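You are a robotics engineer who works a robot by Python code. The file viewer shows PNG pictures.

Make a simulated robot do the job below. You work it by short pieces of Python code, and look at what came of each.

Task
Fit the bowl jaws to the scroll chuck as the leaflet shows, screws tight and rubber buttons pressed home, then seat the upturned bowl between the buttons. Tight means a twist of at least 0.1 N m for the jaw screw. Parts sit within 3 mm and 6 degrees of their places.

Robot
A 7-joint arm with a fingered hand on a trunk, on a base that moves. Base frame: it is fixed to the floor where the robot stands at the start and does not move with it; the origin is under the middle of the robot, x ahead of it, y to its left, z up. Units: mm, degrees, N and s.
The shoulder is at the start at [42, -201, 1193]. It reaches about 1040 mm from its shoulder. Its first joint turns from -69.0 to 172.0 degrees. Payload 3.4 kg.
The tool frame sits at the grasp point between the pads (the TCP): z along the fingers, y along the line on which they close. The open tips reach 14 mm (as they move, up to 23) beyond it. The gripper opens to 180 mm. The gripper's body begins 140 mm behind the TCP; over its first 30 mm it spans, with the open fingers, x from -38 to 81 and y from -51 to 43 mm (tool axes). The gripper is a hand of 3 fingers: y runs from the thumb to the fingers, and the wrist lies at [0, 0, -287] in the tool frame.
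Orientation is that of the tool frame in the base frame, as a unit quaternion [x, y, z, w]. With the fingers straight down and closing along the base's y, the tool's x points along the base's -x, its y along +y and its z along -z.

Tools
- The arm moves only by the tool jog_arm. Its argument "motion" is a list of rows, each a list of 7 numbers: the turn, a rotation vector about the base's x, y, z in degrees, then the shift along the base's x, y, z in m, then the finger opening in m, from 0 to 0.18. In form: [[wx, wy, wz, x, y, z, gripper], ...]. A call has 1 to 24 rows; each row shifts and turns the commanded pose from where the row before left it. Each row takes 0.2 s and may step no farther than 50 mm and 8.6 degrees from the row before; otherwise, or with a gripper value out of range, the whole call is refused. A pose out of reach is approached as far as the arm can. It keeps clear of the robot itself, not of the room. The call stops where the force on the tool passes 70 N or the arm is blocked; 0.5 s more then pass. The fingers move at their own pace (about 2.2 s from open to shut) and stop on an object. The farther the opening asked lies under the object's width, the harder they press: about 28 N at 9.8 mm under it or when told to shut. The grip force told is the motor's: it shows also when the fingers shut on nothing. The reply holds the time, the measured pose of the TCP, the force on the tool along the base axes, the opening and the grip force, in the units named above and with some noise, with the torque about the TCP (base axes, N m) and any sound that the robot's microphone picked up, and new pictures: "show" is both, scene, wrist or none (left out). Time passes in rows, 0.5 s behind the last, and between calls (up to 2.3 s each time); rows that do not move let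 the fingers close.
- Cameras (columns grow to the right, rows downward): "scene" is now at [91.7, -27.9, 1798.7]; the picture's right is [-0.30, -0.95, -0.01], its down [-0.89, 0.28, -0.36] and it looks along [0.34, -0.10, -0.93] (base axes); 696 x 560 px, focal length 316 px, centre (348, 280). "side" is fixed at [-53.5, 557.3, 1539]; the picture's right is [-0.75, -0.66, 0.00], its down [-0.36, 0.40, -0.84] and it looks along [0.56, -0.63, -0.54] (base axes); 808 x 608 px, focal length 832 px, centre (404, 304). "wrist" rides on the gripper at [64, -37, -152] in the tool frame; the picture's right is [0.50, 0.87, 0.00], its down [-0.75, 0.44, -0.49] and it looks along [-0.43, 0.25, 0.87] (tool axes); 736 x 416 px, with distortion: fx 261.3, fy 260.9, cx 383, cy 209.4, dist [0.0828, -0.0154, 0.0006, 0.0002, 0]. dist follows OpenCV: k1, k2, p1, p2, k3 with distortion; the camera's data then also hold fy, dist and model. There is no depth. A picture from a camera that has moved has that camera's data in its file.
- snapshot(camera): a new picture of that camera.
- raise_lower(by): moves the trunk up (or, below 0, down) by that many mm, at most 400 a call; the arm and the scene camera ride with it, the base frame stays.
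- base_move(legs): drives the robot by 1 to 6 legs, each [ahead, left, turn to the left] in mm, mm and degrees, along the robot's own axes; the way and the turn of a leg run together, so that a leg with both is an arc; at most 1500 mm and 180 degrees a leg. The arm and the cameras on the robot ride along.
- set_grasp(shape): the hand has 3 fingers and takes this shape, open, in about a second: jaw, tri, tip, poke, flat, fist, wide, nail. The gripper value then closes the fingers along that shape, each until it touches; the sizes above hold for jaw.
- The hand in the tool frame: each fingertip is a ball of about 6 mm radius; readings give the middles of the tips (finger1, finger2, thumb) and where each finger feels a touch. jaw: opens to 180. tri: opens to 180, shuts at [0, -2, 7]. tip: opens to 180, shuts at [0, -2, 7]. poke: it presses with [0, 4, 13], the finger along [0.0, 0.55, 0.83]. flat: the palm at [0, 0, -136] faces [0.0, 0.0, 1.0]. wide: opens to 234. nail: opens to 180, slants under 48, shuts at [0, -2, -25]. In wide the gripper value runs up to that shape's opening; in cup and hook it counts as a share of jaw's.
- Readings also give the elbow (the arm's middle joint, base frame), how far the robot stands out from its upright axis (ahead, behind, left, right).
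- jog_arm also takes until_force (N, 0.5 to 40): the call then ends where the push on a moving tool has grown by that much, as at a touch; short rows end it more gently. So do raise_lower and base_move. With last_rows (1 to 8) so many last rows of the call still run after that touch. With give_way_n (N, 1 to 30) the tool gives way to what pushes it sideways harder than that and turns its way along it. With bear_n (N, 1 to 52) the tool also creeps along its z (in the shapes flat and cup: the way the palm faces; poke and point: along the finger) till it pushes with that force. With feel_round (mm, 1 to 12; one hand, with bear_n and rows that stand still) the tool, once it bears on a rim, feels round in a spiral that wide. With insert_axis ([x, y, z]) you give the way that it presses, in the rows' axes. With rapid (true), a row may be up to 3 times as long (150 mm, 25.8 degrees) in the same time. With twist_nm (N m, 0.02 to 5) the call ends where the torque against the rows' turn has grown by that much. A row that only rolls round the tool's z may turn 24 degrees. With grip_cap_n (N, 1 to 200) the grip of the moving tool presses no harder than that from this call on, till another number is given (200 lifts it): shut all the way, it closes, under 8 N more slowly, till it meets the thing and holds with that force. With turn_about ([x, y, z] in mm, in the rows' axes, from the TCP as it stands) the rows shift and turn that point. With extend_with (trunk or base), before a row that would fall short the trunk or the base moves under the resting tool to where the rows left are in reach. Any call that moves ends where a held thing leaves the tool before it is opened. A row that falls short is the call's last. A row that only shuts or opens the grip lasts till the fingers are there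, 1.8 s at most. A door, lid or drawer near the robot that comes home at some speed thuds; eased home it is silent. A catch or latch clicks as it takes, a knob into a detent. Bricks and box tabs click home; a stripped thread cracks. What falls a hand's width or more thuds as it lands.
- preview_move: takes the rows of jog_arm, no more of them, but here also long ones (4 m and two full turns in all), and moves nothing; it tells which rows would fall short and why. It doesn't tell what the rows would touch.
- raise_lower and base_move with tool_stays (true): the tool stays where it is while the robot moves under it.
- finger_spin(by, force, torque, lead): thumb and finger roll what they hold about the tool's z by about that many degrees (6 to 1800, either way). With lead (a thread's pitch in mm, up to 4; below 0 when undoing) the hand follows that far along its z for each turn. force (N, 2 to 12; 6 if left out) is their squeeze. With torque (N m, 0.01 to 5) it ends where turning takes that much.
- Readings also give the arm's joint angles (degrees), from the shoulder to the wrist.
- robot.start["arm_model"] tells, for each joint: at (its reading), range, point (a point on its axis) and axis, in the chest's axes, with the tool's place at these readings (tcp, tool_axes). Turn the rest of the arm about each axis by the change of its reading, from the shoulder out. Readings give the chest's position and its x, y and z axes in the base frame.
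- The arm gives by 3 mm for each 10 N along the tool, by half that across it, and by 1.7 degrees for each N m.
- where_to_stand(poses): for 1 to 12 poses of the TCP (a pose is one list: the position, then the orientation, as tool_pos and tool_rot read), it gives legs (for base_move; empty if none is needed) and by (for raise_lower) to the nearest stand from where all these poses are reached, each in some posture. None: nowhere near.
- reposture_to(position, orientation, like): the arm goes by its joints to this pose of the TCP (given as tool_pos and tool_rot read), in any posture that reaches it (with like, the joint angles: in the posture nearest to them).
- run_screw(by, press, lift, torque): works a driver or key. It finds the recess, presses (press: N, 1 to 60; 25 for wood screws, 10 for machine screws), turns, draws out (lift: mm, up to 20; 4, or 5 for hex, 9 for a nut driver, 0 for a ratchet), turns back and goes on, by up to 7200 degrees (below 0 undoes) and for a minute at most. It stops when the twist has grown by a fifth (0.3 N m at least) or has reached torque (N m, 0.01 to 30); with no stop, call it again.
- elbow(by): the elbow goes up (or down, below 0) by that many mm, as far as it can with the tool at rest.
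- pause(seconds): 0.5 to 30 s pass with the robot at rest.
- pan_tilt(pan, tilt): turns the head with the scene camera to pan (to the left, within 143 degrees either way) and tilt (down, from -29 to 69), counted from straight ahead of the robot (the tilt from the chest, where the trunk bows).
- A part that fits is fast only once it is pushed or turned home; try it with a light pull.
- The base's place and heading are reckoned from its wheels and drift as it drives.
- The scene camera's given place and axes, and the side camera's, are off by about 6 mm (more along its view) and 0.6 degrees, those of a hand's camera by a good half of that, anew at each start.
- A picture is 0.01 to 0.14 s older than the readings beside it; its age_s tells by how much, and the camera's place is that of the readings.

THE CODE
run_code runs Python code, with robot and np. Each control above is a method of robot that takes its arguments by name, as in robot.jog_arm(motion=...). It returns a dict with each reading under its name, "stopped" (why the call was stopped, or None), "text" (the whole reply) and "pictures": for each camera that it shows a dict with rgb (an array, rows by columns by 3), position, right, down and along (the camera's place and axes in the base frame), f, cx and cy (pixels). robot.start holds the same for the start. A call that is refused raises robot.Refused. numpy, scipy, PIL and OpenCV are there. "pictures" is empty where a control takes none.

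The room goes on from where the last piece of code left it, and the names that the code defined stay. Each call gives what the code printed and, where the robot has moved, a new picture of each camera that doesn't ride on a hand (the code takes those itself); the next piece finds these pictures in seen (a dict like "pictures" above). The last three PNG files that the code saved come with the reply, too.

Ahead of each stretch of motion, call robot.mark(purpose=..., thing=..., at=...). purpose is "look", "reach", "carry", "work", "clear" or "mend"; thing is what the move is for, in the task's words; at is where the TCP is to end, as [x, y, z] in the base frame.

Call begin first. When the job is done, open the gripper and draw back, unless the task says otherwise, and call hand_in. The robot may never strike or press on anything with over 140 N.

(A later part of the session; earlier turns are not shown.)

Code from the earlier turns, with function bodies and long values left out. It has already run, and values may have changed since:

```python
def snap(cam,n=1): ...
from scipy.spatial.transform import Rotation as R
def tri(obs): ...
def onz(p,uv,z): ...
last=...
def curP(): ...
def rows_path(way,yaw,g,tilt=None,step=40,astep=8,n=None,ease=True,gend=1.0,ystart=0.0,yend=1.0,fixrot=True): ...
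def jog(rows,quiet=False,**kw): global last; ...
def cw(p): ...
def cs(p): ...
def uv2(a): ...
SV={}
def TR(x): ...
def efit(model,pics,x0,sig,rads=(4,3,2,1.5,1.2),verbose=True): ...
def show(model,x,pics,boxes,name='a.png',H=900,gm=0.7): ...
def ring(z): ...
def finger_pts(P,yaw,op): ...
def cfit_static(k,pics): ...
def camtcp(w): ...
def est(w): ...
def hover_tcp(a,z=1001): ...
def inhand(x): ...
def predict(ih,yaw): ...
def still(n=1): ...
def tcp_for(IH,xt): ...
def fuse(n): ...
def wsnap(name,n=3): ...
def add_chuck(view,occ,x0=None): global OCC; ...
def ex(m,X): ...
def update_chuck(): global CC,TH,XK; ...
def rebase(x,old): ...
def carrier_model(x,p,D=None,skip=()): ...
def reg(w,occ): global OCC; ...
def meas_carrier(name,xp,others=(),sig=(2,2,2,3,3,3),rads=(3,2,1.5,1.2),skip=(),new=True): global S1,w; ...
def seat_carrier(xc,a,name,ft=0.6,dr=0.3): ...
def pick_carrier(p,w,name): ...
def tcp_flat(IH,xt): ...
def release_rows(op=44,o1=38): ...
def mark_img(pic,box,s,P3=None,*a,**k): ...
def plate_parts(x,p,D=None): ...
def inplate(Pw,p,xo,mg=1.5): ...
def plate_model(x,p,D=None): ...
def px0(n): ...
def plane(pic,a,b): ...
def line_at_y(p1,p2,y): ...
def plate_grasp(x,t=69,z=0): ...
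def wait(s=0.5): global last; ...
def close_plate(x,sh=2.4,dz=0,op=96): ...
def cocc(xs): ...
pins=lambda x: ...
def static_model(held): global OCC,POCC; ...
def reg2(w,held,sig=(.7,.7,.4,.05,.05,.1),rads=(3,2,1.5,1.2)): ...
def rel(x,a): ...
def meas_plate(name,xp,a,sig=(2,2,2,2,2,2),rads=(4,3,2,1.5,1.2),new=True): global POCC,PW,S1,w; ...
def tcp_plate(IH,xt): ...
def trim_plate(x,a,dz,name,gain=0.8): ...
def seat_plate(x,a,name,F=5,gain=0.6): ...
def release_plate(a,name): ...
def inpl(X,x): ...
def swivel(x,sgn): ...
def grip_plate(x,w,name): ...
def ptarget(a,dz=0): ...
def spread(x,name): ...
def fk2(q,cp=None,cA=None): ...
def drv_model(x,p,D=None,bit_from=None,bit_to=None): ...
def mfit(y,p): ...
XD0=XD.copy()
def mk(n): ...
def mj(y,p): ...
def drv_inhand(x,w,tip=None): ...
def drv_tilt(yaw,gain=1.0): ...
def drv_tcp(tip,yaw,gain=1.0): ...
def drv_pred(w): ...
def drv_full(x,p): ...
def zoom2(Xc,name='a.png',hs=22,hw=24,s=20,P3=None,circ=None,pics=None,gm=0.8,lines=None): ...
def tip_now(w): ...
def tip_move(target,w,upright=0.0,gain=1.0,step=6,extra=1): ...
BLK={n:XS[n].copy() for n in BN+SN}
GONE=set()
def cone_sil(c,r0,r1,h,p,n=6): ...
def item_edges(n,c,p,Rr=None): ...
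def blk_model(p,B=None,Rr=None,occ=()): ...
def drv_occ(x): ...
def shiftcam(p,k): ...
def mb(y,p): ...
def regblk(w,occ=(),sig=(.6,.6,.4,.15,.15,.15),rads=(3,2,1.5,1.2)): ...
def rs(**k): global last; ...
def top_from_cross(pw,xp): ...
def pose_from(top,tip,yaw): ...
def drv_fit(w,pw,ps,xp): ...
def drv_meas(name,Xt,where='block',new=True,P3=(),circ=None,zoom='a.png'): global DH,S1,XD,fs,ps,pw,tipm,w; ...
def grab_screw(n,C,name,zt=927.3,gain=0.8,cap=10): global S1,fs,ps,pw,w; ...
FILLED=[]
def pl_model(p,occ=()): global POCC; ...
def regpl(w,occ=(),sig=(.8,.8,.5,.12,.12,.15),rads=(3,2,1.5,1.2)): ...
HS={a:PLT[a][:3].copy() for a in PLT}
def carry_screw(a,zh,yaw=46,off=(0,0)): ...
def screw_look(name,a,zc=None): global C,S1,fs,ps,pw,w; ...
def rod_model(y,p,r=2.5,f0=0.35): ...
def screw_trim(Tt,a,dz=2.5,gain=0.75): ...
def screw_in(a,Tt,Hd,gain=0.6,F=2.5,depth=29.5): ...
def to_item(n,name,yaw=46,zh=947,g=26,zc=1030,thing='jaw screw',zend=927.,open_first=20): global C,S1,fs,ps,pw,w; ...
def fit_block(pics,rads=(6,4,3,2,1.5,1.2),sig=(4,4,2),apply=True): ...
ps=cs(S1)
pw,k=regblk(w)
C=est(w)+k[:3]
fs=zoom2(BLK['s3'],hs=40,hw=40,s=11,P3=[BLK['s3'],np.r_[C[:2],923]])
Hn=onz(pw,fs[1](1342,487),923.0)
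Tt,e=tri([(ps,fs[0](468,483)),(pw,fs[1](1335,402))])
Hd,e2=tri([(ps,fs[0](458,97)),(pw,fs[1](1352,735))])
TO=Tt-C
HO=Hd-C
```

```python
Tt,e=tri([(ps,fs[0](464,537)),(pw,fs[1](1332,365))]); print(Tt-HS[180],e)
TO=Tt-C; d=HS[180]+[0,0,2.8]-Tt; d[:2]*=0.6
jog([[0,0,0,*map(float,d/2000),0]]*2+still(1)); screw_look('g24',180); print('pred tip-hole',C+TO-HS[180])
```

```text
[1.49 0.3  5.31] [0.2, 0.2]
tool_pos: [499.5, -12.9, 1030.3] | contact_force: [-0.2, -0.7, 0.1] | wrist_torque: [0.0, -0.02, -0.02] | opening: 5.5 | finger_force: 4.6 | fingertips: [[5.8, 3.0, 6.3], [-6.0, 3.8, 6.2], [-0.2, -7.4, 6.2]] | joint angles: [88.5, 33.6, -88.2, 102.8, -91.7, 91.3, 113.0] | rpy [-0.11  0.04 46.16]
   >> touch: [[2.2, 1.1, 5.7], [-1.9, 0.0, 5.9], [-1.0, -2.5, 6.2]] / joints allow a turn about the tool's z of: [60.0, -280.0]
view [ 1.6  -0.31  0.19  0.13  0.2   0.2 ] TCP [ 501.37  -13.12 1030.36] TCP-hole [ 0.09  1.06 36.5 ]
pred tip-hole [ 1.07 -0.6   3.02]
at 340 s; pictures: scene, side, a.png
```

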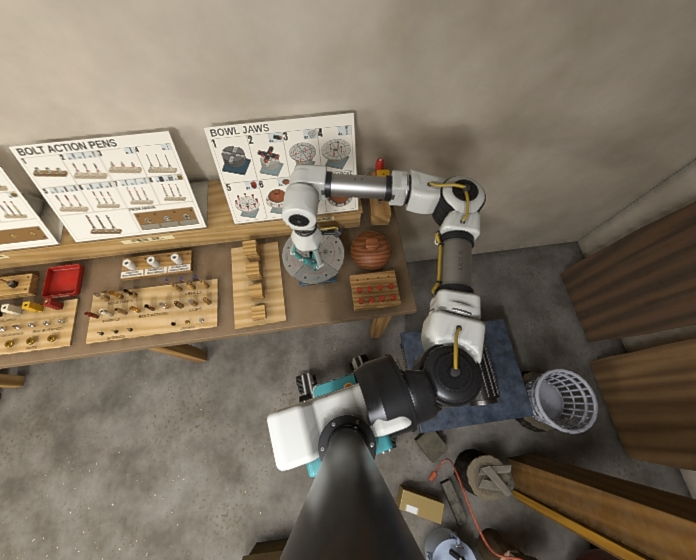

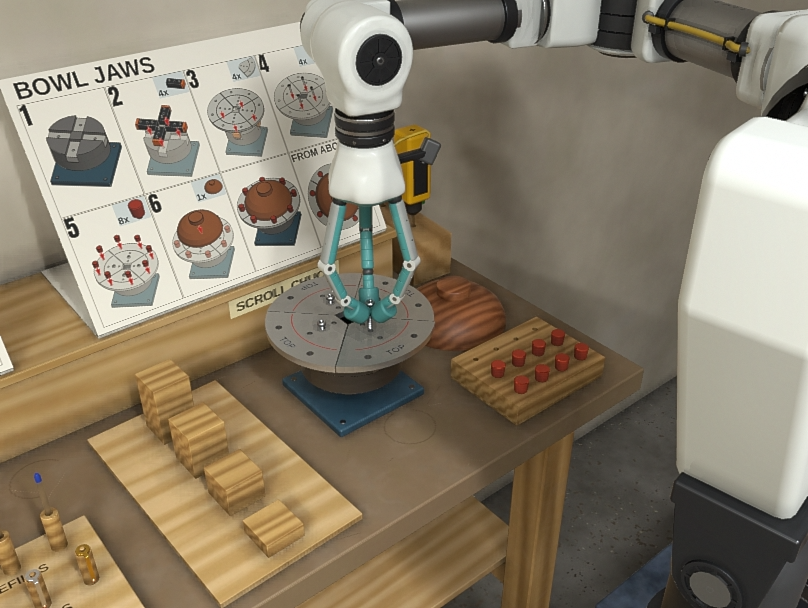

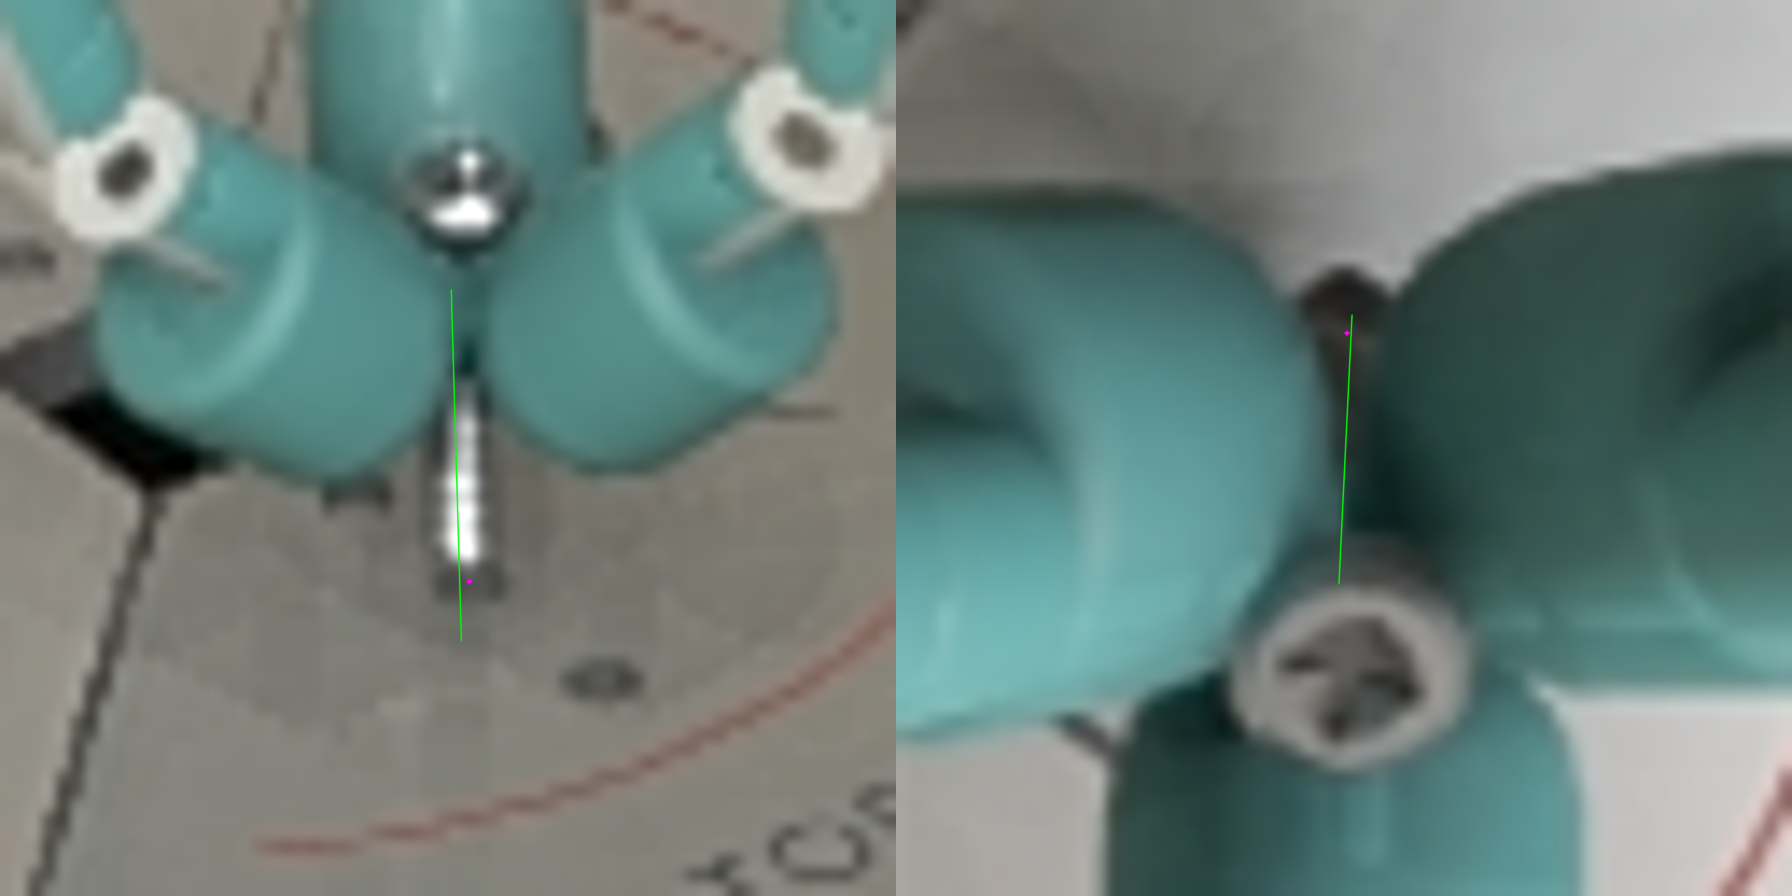

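```python
Tt,e=tri([(ps,fs[0](462,555)),(pw,fs[1](1332,355))]); print(Tt-HS[180],e)
screw_in(180,Tt,C+HO,gain=0.7,F=2.0,depth=16); screw_look('g25',180,1000)
```

```text
[0.76 0.08 2.41] [0.1, 0.1]
tool_pos: [499.3, -13.4, 1012.3] | contact_force: [-0.5, -0.3, -0.6] | wrist_torque: [0.01, -0.02, -0.04] | opening: 5.4 | finger_force: 4.4 | fingertips: [[5.8, 3.0, 6.3], [-6.0, 3.8, 6.2], [-0.2, -7.4, 6.2]] | joint angles: [87.0, 33.7, -89.0, 102.8, -93.3, 89.9, 112.9] | rpy [-0.11  0.04 46.16]
   >> touch: [[2.1, 1.0, 6.0], [-1.6, 0.7, 5.8], [0.1, -2.1, 6.6]] / joints allow a turn about the tool's z of: [60.0, -280.0]
view [ 1.34 -0.71 -0.63  0.15  0.22  0.14] TCP [ 500.92  -14.1  1011.92] TCP-hole [-0.36  0.08 18.05]
at 343 s; pictures: scene, side, a.png
```

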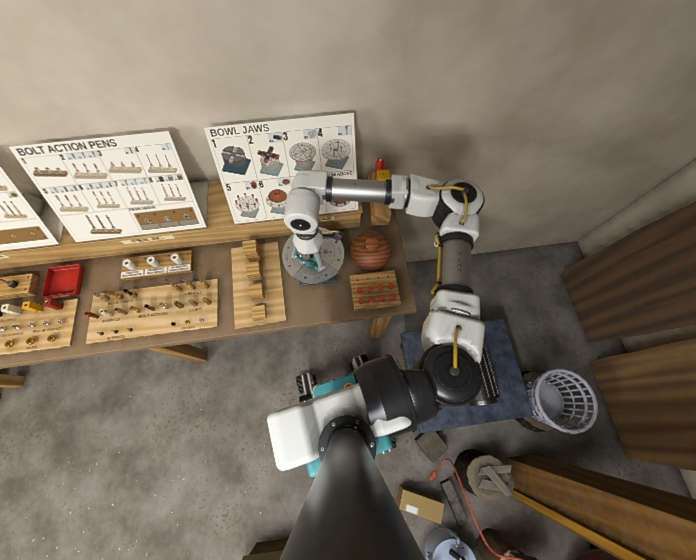

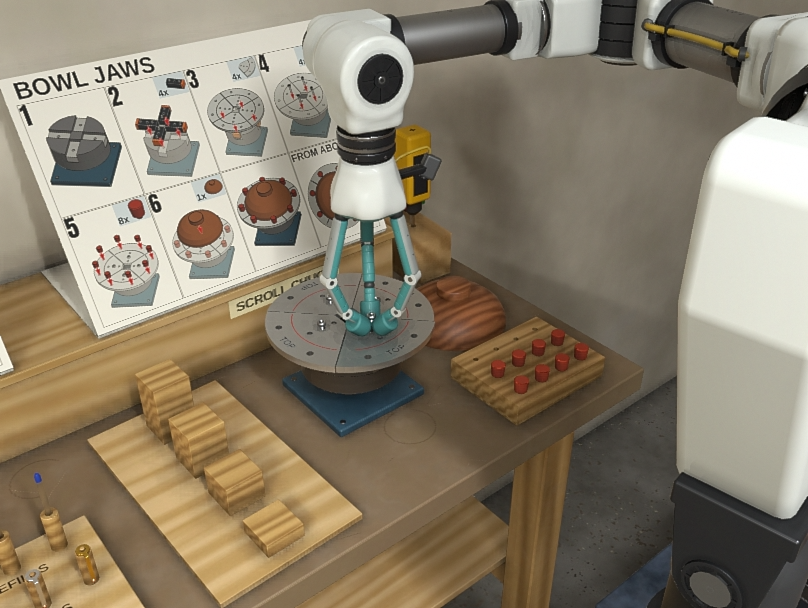

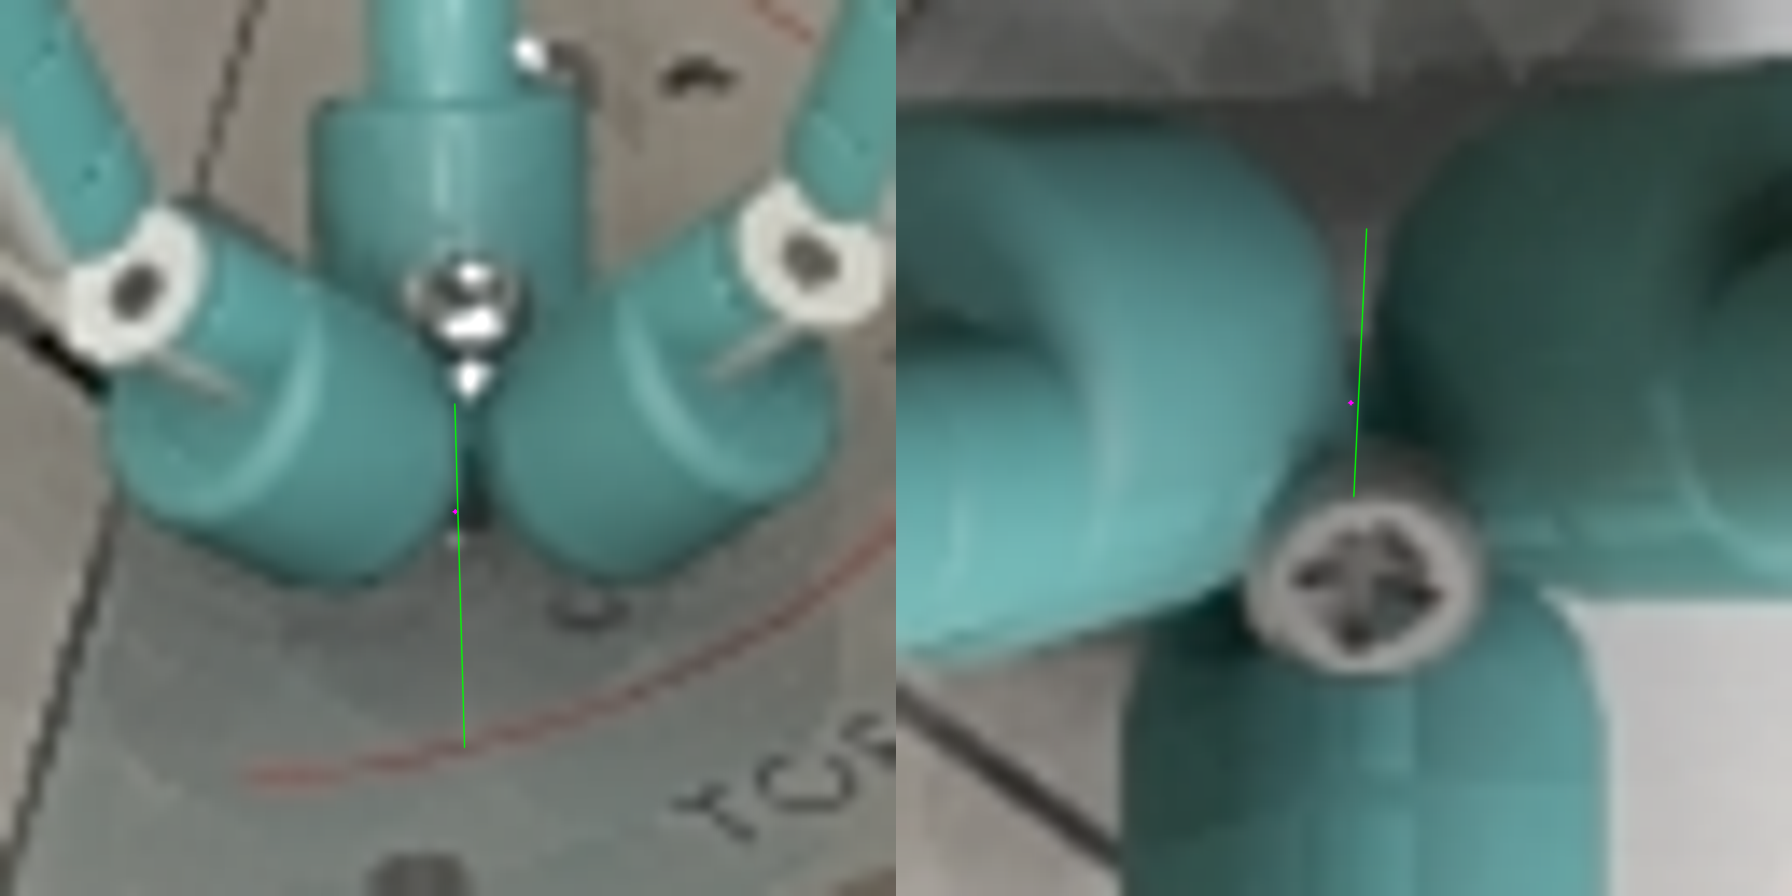

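```python
FILLED.append((HS[180],6,11))
robot.mark(purpose='clear',thing='jaw screw',at=[float(curP()[0]),float(curP()[1]),1040.])
jog([[0,0,0,0,0,-0.001,0.0],[0,0,0,0,0,0,0.022],[0,0,0,0,0,0.002,0.024],[0,0,0,0,0,0.009,0.028],[0,0,0,0,0,0.016,0.032]],quiet=True)
tgt=np.r_[XD0[:2]+6.5*uv2(75)[:2]+[-.5,0],1135]
robot.mark(purpose='reach',thing='electric screwdriver',at=[float(tgt[0]),float(tgt[1]),1026.])
P0=curP()
jog(rows_path([P0+[8,-12,30],[575,-150,1128],[655,-282,1146],tgt],-15,76,step=36,astep=7,gend=0.7,yend=0.85)+[[0,0,0,0,0,0,0.076]])
w=wsnap('h0',4); S1=snap('side',8); SV['h0']=S1; pw=cw(w); ps=cs(S1)
XD=efit(drv_model,[ps,pw],XD0,[3,3,1.5,1,1,4],rads=(8,6,4,3,2,1.5,1.2))
show(drv_model,XD,[ps,pw],[25,60],'a.png',H=700); print(est(w))
mark_img(ps,(290,270,410,360),10,None,'b.png',gamma=.9);
```

```text
tool_pos: [690.3, -302.8, 1133.5] | contact_force: [-0.6, 0.9, -0.2] | wrist_torque: [0.01, 0.01, 0.02] | opening: 74.8 | finger_force: 0.2 | fingertips: [[38.2, 21.3, 7.1], [-38.2, 22.3, 7.7], [-0.4, -43.9, 8.2]] | joint angles: [96.3, 44.8, -84.4, 58.8, -91.5, 100.7, 119.1] | rpy [  0.07   0.36 -15.06]
   >> joints allow a turn about the tool's z of: [50.0, -290.0]
fit [ 687.4  -304.23 1105.73   -1.26   -0.69  -15.37] sd [0.15 0.1  0.16 0.11 0.15 0.36] n [77, 85] med 0.26
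[ 690.6  -303.04 1133.63]
at 348 s; pictures: scene, side, a.png, b.png
```

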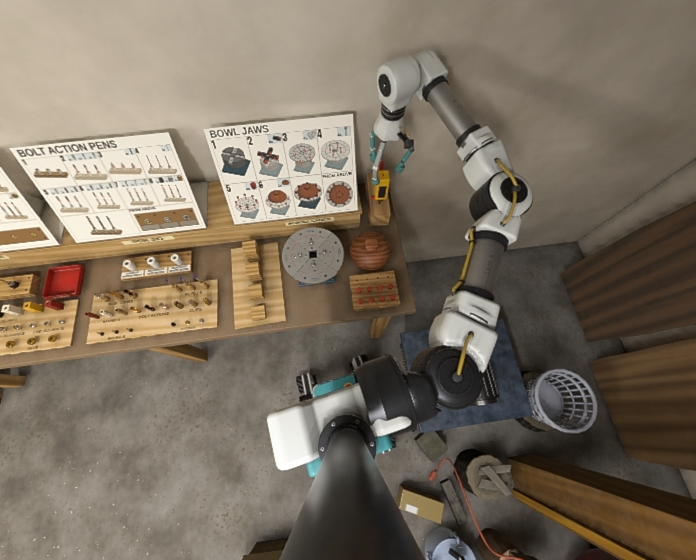

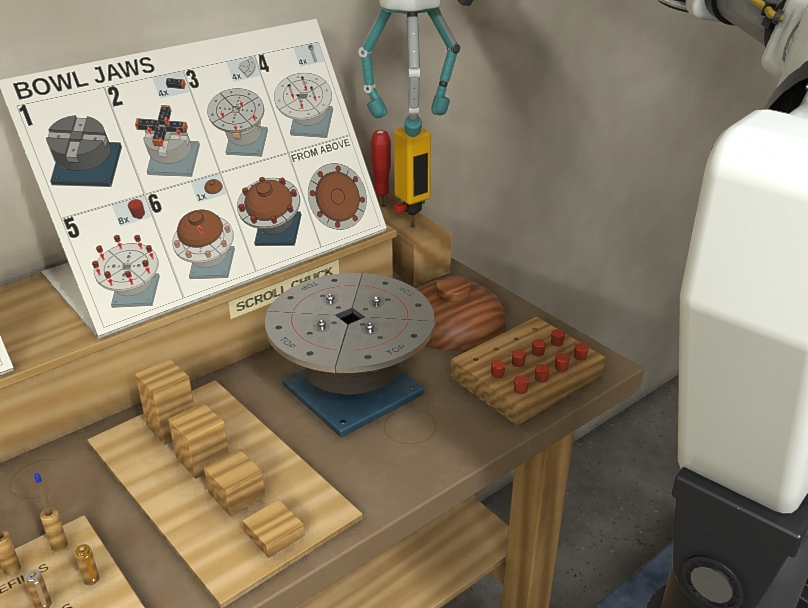

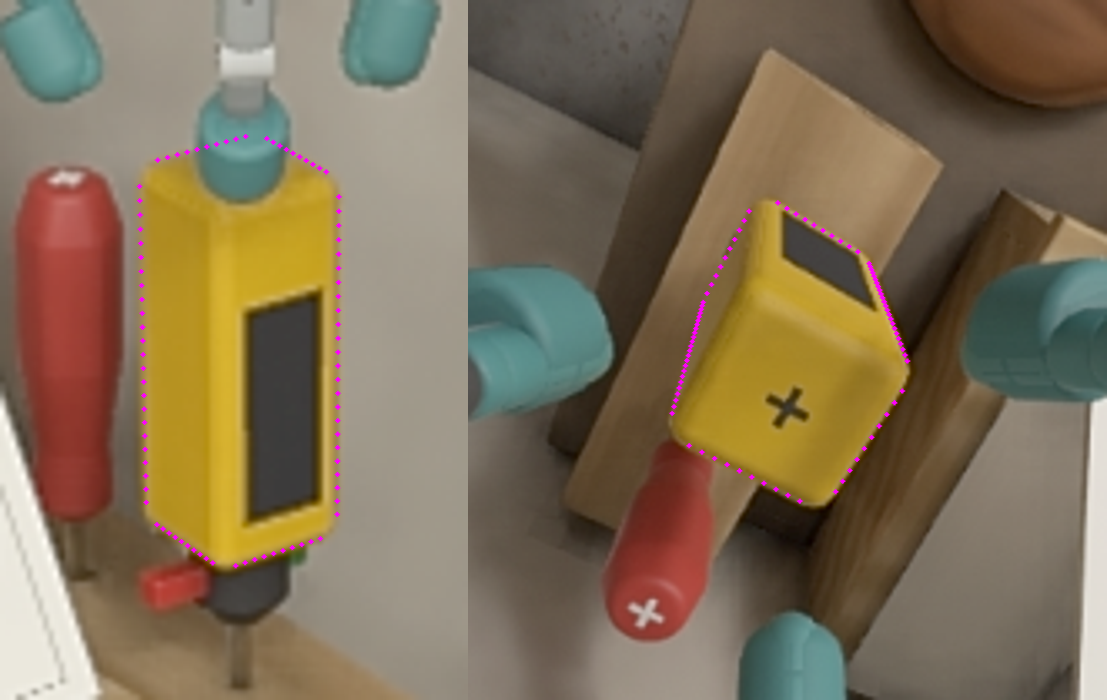

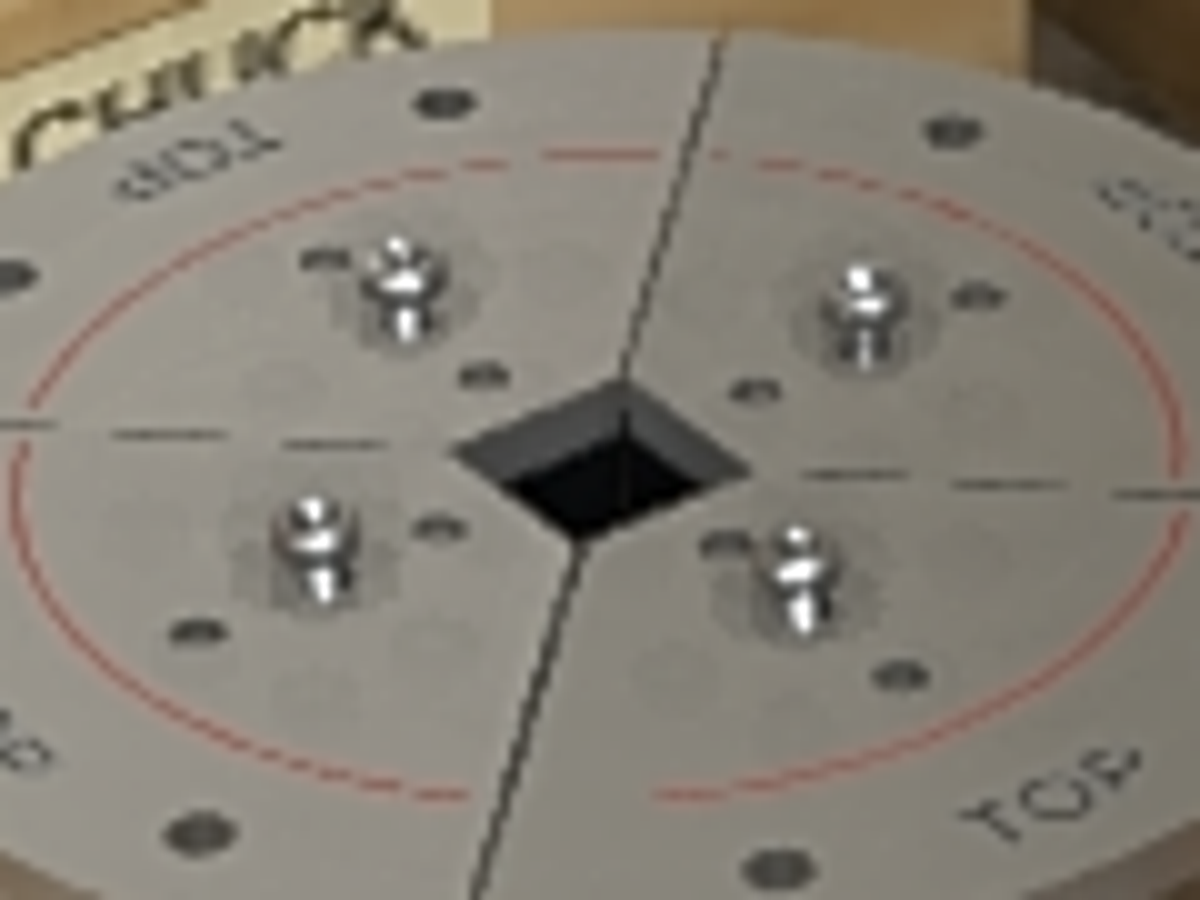

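```python
gc=XD[:3]+85*TR(XD).apply([0,0,-1]); tg=np.r_[gc[:2]+6.0*uv2(75)[:2],1025]; tg[:2]+=curP()[:2]-est(w)[:2]; print(gc,tg)
Tl=R.from_rotvec([-2.0,0.2,0],degrees=True)
jog(rows_path([tg],-15.2,68,step=18,tilt=Tl)+[[0,0,0,0,0,0,0.060]],quiet=True)
print(last['tool_pos'],last['contact_force'],last['stopped'])
if not last['stopped'] and np.linalg.norm(last['contact_force'])<4:
    jog([[0,0,0,0,0,0,0.0]]*2,grip_cap_n=200)
w=wsnap('h1',4); S1=snap('side',6); SV['h1']=S1; pw=cw(w); ps=cs(S1)
x0=XD.copy(); x0[:3]=top_from_cross(pw,XD)
XD=efit(drv_model,[ps,pw],x0,[1,1,1,2,2,2],rads=(6,4,3,2,1.5,1.2)); DH=drv_inhand(XD,w); print(DH['tip'],DH['top'])
show(drv_model,XD,[ps,pw],[35,60],'a.png',H=800)
```

```text
[ 687.89 -306.3  1020.76] [ 689.14 -300.27 1025.  ]
[689.0, -301.2, 1025.8] [0.7, -0.5, 0.6] None
tool_pos: [689.7, -301.7, 1024.6] | contact_force: [-1.1, -1.8, 0.2] | wrist_torque: [0.03, 0.0, 0.01] | opening: 45.9 | finger_force: 27.6 | fingertips: [[23.9, 12.9, 6.9], [-24.6, 13.0, 7.4], [-0.1, -27.0, 4.9]] | joint angles: [89.1, 45.7, -88.8, 62.2, -93.1, 90.4, 121.6] | rpy [ -1.92  -0.37 -15.17]
   >> mean force: [-0.12, -0.66, 0.31] / touch: [[21.0, 12.7, 7.4], [-21.5, 13.1, 6.3], [0.3, -23.6, 4.9]] / joints allow a turn about the tool's z of: [50.0, -290.0]
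fit [ 687.27 -301.81 1107.22   -0.63   -2.2   -15.98] sd [0.16 0.07 0.11 0.09 0.12 0.24] n [61, 79] med 0.4
[ -4.83   1.06 137.13] [  2.12  -3.74 -82.31]
at 353 s; pictures: scene, side, a.png
```

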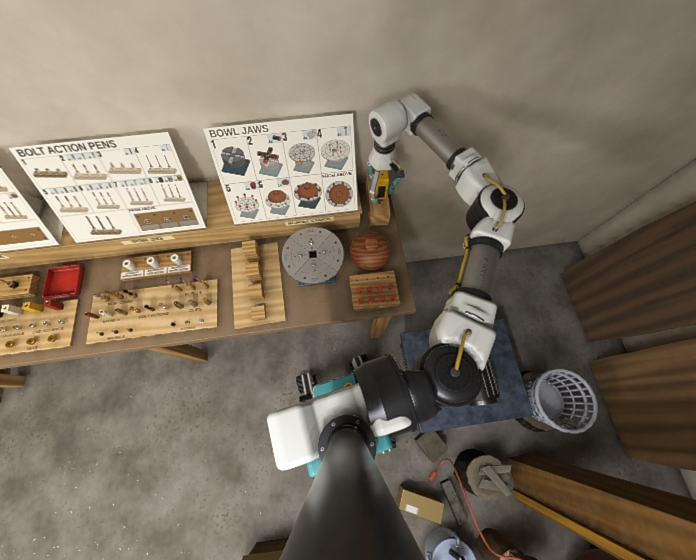

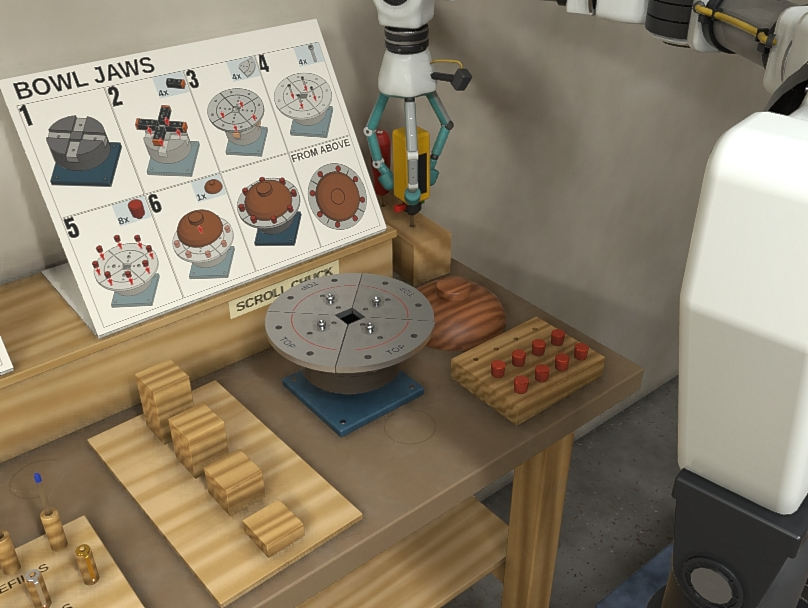

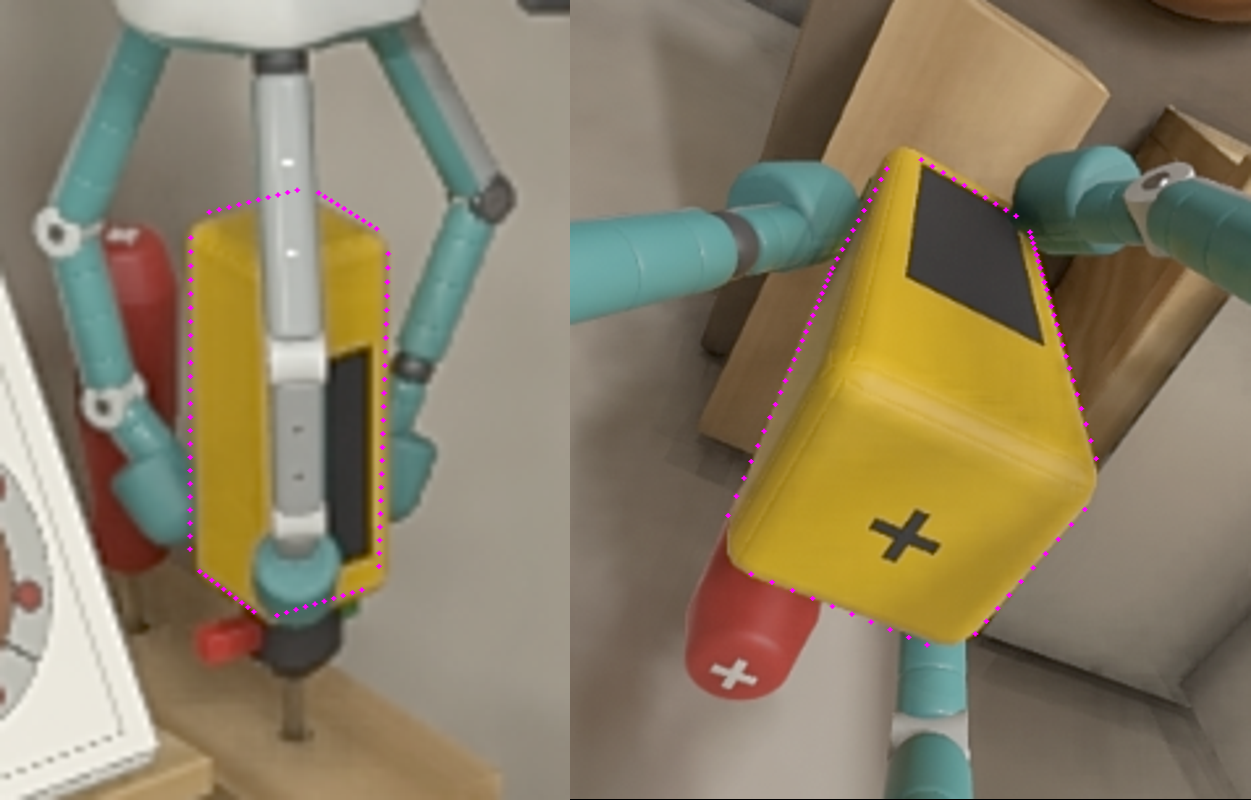

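```python
SH={a:HS[a]+[0,0,9.6] for a in HS}
DH['tip']=np.array([0,-2.5,138.5]); DH['top']=np.array([0,-1.5,-81.]); DH['ax']=np.array([0,-0.004,1.])
tg,Tl=drv_tcp(SH[270]+[0,0,16],10); print(tg)
robot.mark(purpose='carry',thing='electric screwdriver, to the right jaw screw',at=[float(tg[0]),float(tg[1]),float(tg[2]-10)])
first=[[0,0,0,0,0,d/1000,0] for d in (3,6,10,14,16,16,16)]
P0=curP(); sv=last['tool_pos']; Pm=P0+[0,0,81]; last['tool_pos']=list(Pm)
rows=rows_path([Pm+[-3,1,18],[640,-280,1160],[570,-170,1170],tg+[3,-14,8],tg],10,0,tilt=Tl,step=30,astep=5,ystart=0.1,yend=0.85); last['tool_pos']=sv
jog(first+rows+still(2))
drv_meas('h2',SH[270],'chuck')
show(drv_full,XD,[ps,pw],[45,50],'b.png',H=800)
```

```text
[ 533.76  -57.35 1157.63]
tool_pos: [533.8, -57.2, 1158.3] | contact_force: [0.1, 0.8, -3.5] | wrist_torque: [0.01, 0.0, -0.03] | opening: 44.5 | finger_force: 27.9 | fingertips: [[23.9, 15.0, 6.9], [-24.3, 13.9, 6.4], [0.2, -23.7, 4.9]] | joint angles: [98.6, 37.0, -82.8, 95.8, -82.2, 101.1, 140.3] | rpy [ 0.23 -0.02  9.76]
   >> mean force: [0.05, 0.33, -3.43] / touch: [[21.1, 14.9, 6.2], [-20.3, 14.4, 7.2], [0.0, -20.9, 5.2]] / joints allow a turn about the tool's z of: [30.0, -310.0]
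view [ 0.55 -0.62  0.03  0.1  -0.    0.04] 
driver [ 534.38  -58.31 1240.06   -0.25   -0.19    9.72] score 177 in hand [ -0.6   -2.39 138.12] [  0.05  -0.54 -81.48] 
tip [ 535.26  -59.14 1020.46] tip-target [ 1.16  0.13 17.34]
at 358 s; pictures: scene, side, a.png, b.png
```

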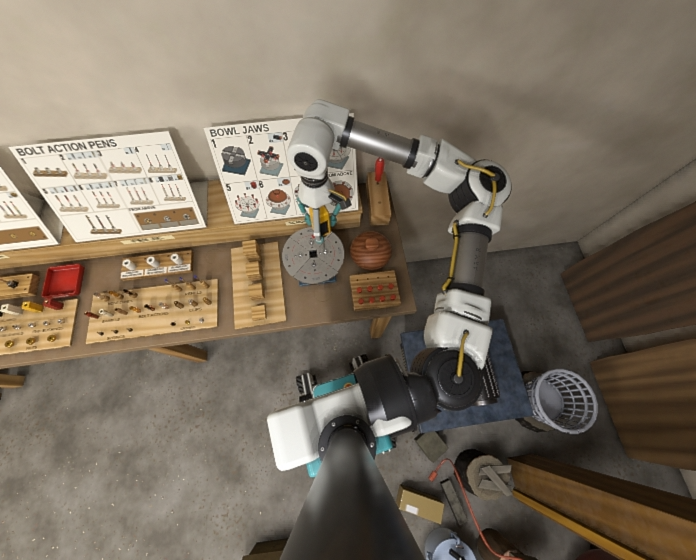

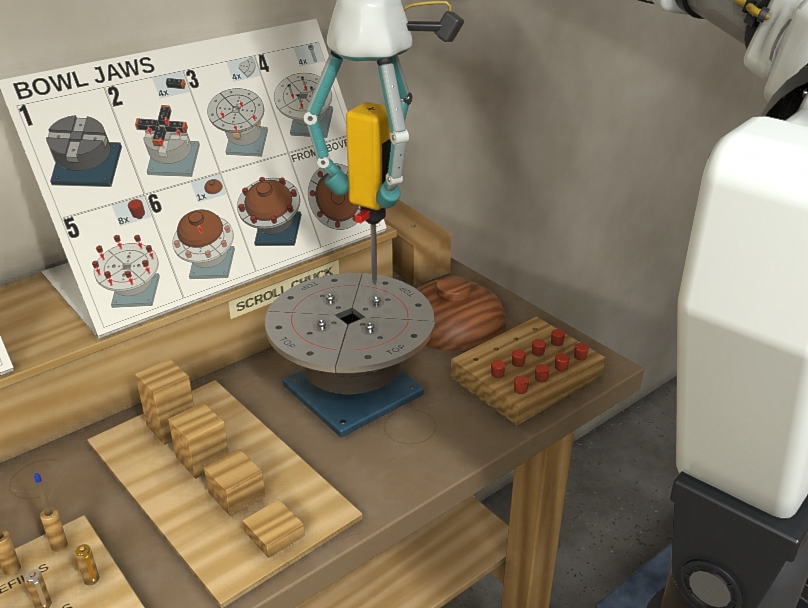

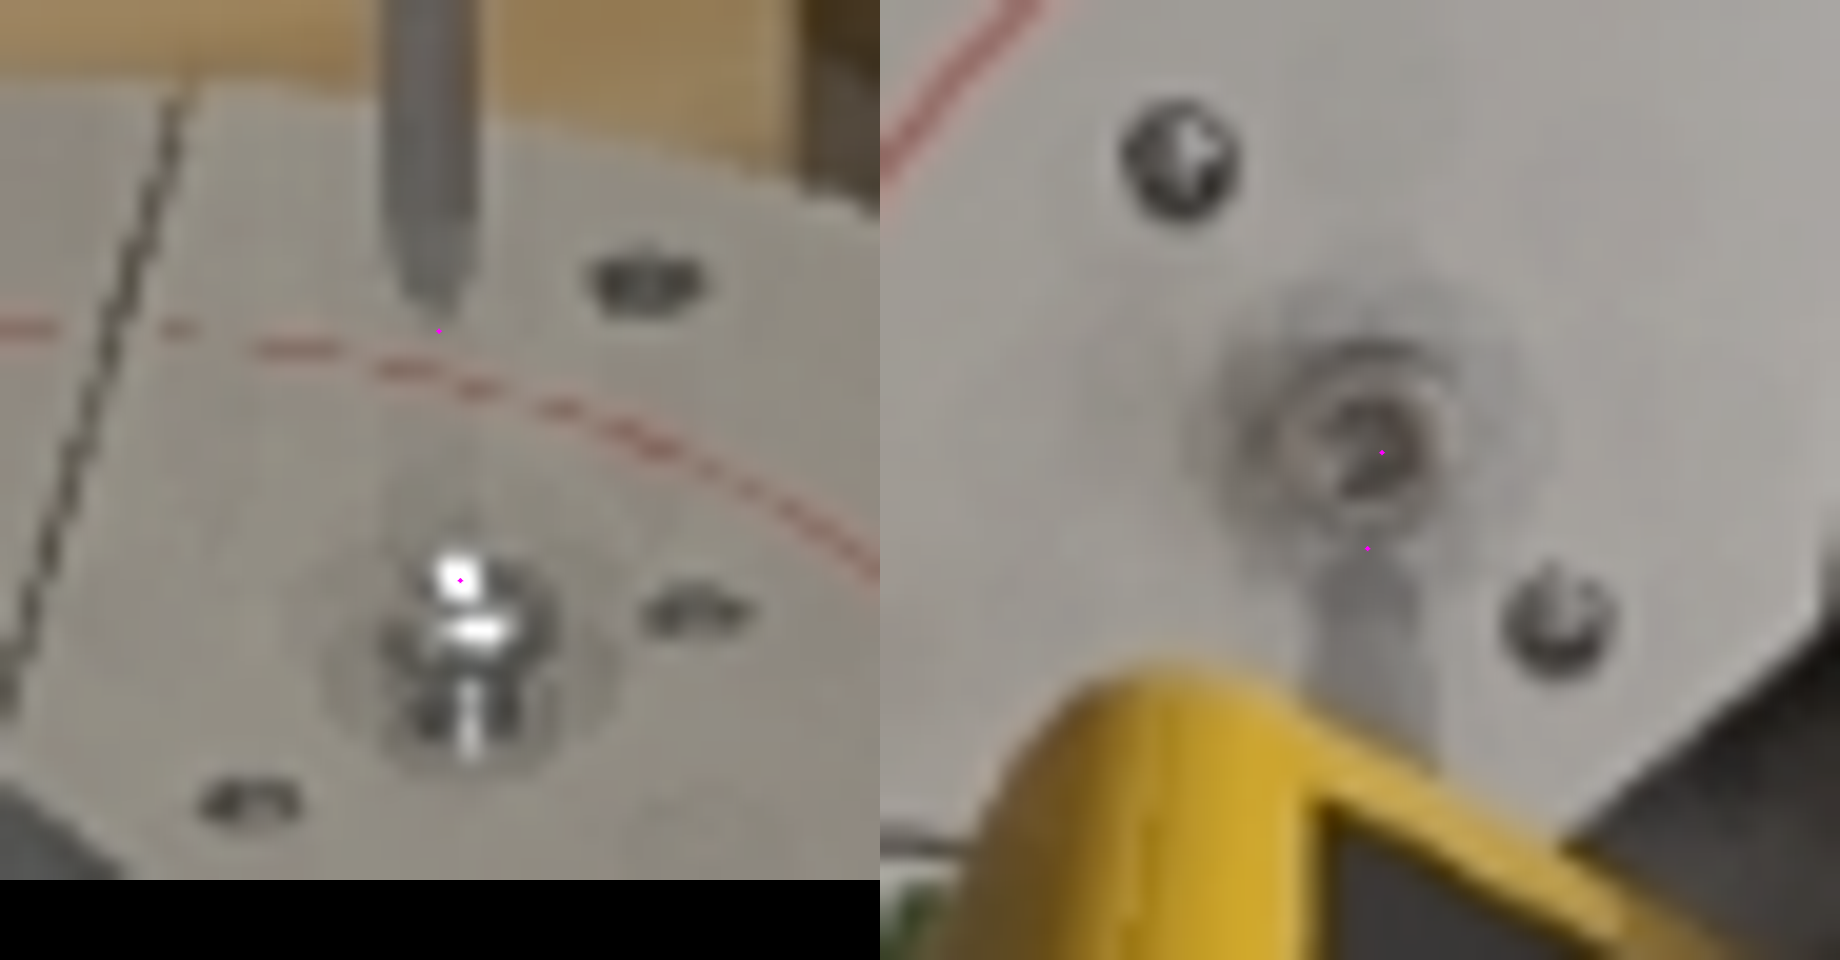

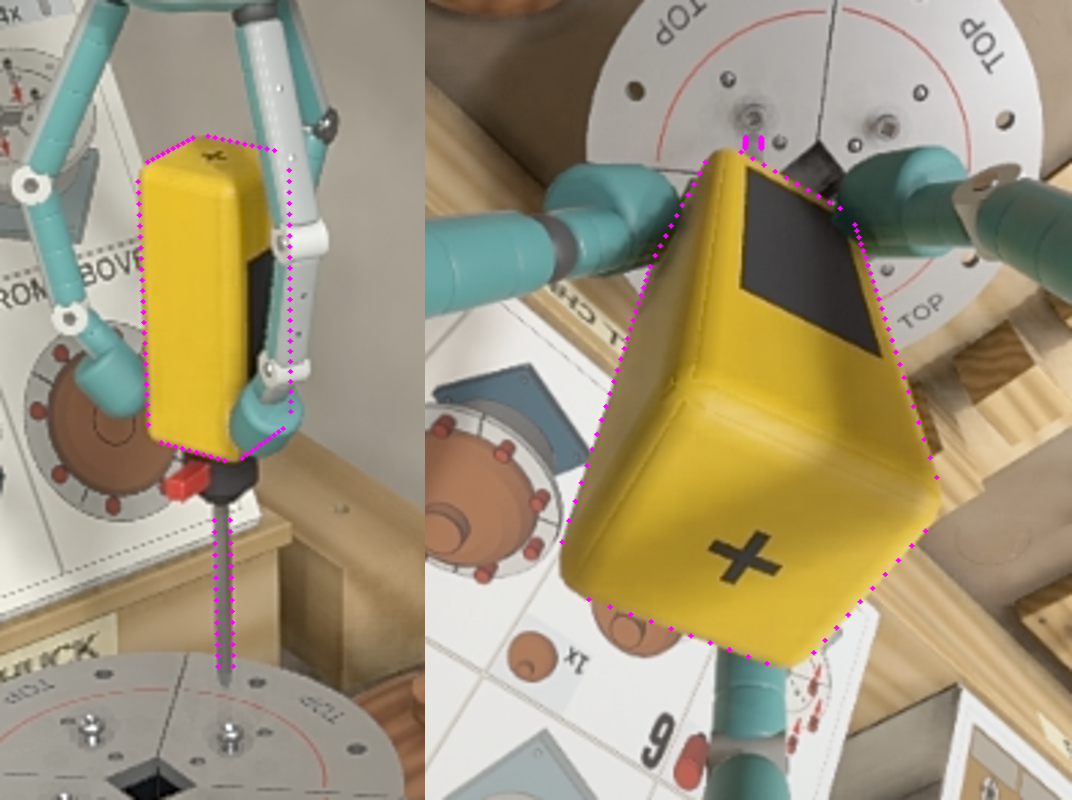

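```python
Hh,e=tri([(ps,fs[0](466,585)),(pw,fs[1](1368,449))]); print(Hh,e,Hh-HS[270]); SH[270]=Hh
jog(tip_move(SH[270]+[0,0,5.5],w,upright=0.0,gain=0.6,step=4,extra=2))
drv_meas('h3',SH[270],'chuck')
```

```text
[ 534.49  -59.98 1002.34] [0.1, 0.1] [ 0.39 -0.71  8.82]
tool_pos: [534.3, -57.6, 1147.2] | contact_force: [-0.7, 0.1, -3.8] | wrist_torque: [-0.02, 0.02, -0.01] | opening: 43.6 | finger_force: 27.8 | fingertips: [[23.9, 15.0, 6.9], [-24.3, 13.9, 6.4], [-0.3, -23.6, 6.3]] | joint angles: [97.6, 37.2, -83.2, 96.6, -83.1, 100.1, 140.6] | rpy [ 0.33 -0.14  9.76]
   >> mean force: [0.02, -0.39, -3.56] / touch: [[20.9, 15.7, 6.7], [-21.3, 13.9, 6.4], [-0.6, -20.9, 6.2]] / joints allow a turn about the tool's z of: [30.0, -310.0]
view [ 0.26 -1.19 -1.31  0.07  0.04  0.07] 
driver [ 533.65  -58.9  1227.41    0.35   -0.26    9.25] score 176 in hand [  0.33  -1.04 139.63] [  0.79  -1.1  -79.97] 
tip [ 534.42  -57.41 1007.82] tip-target [-0.08  2.57  5.48]
at 359 s; pictures: scene, side, a.png
```

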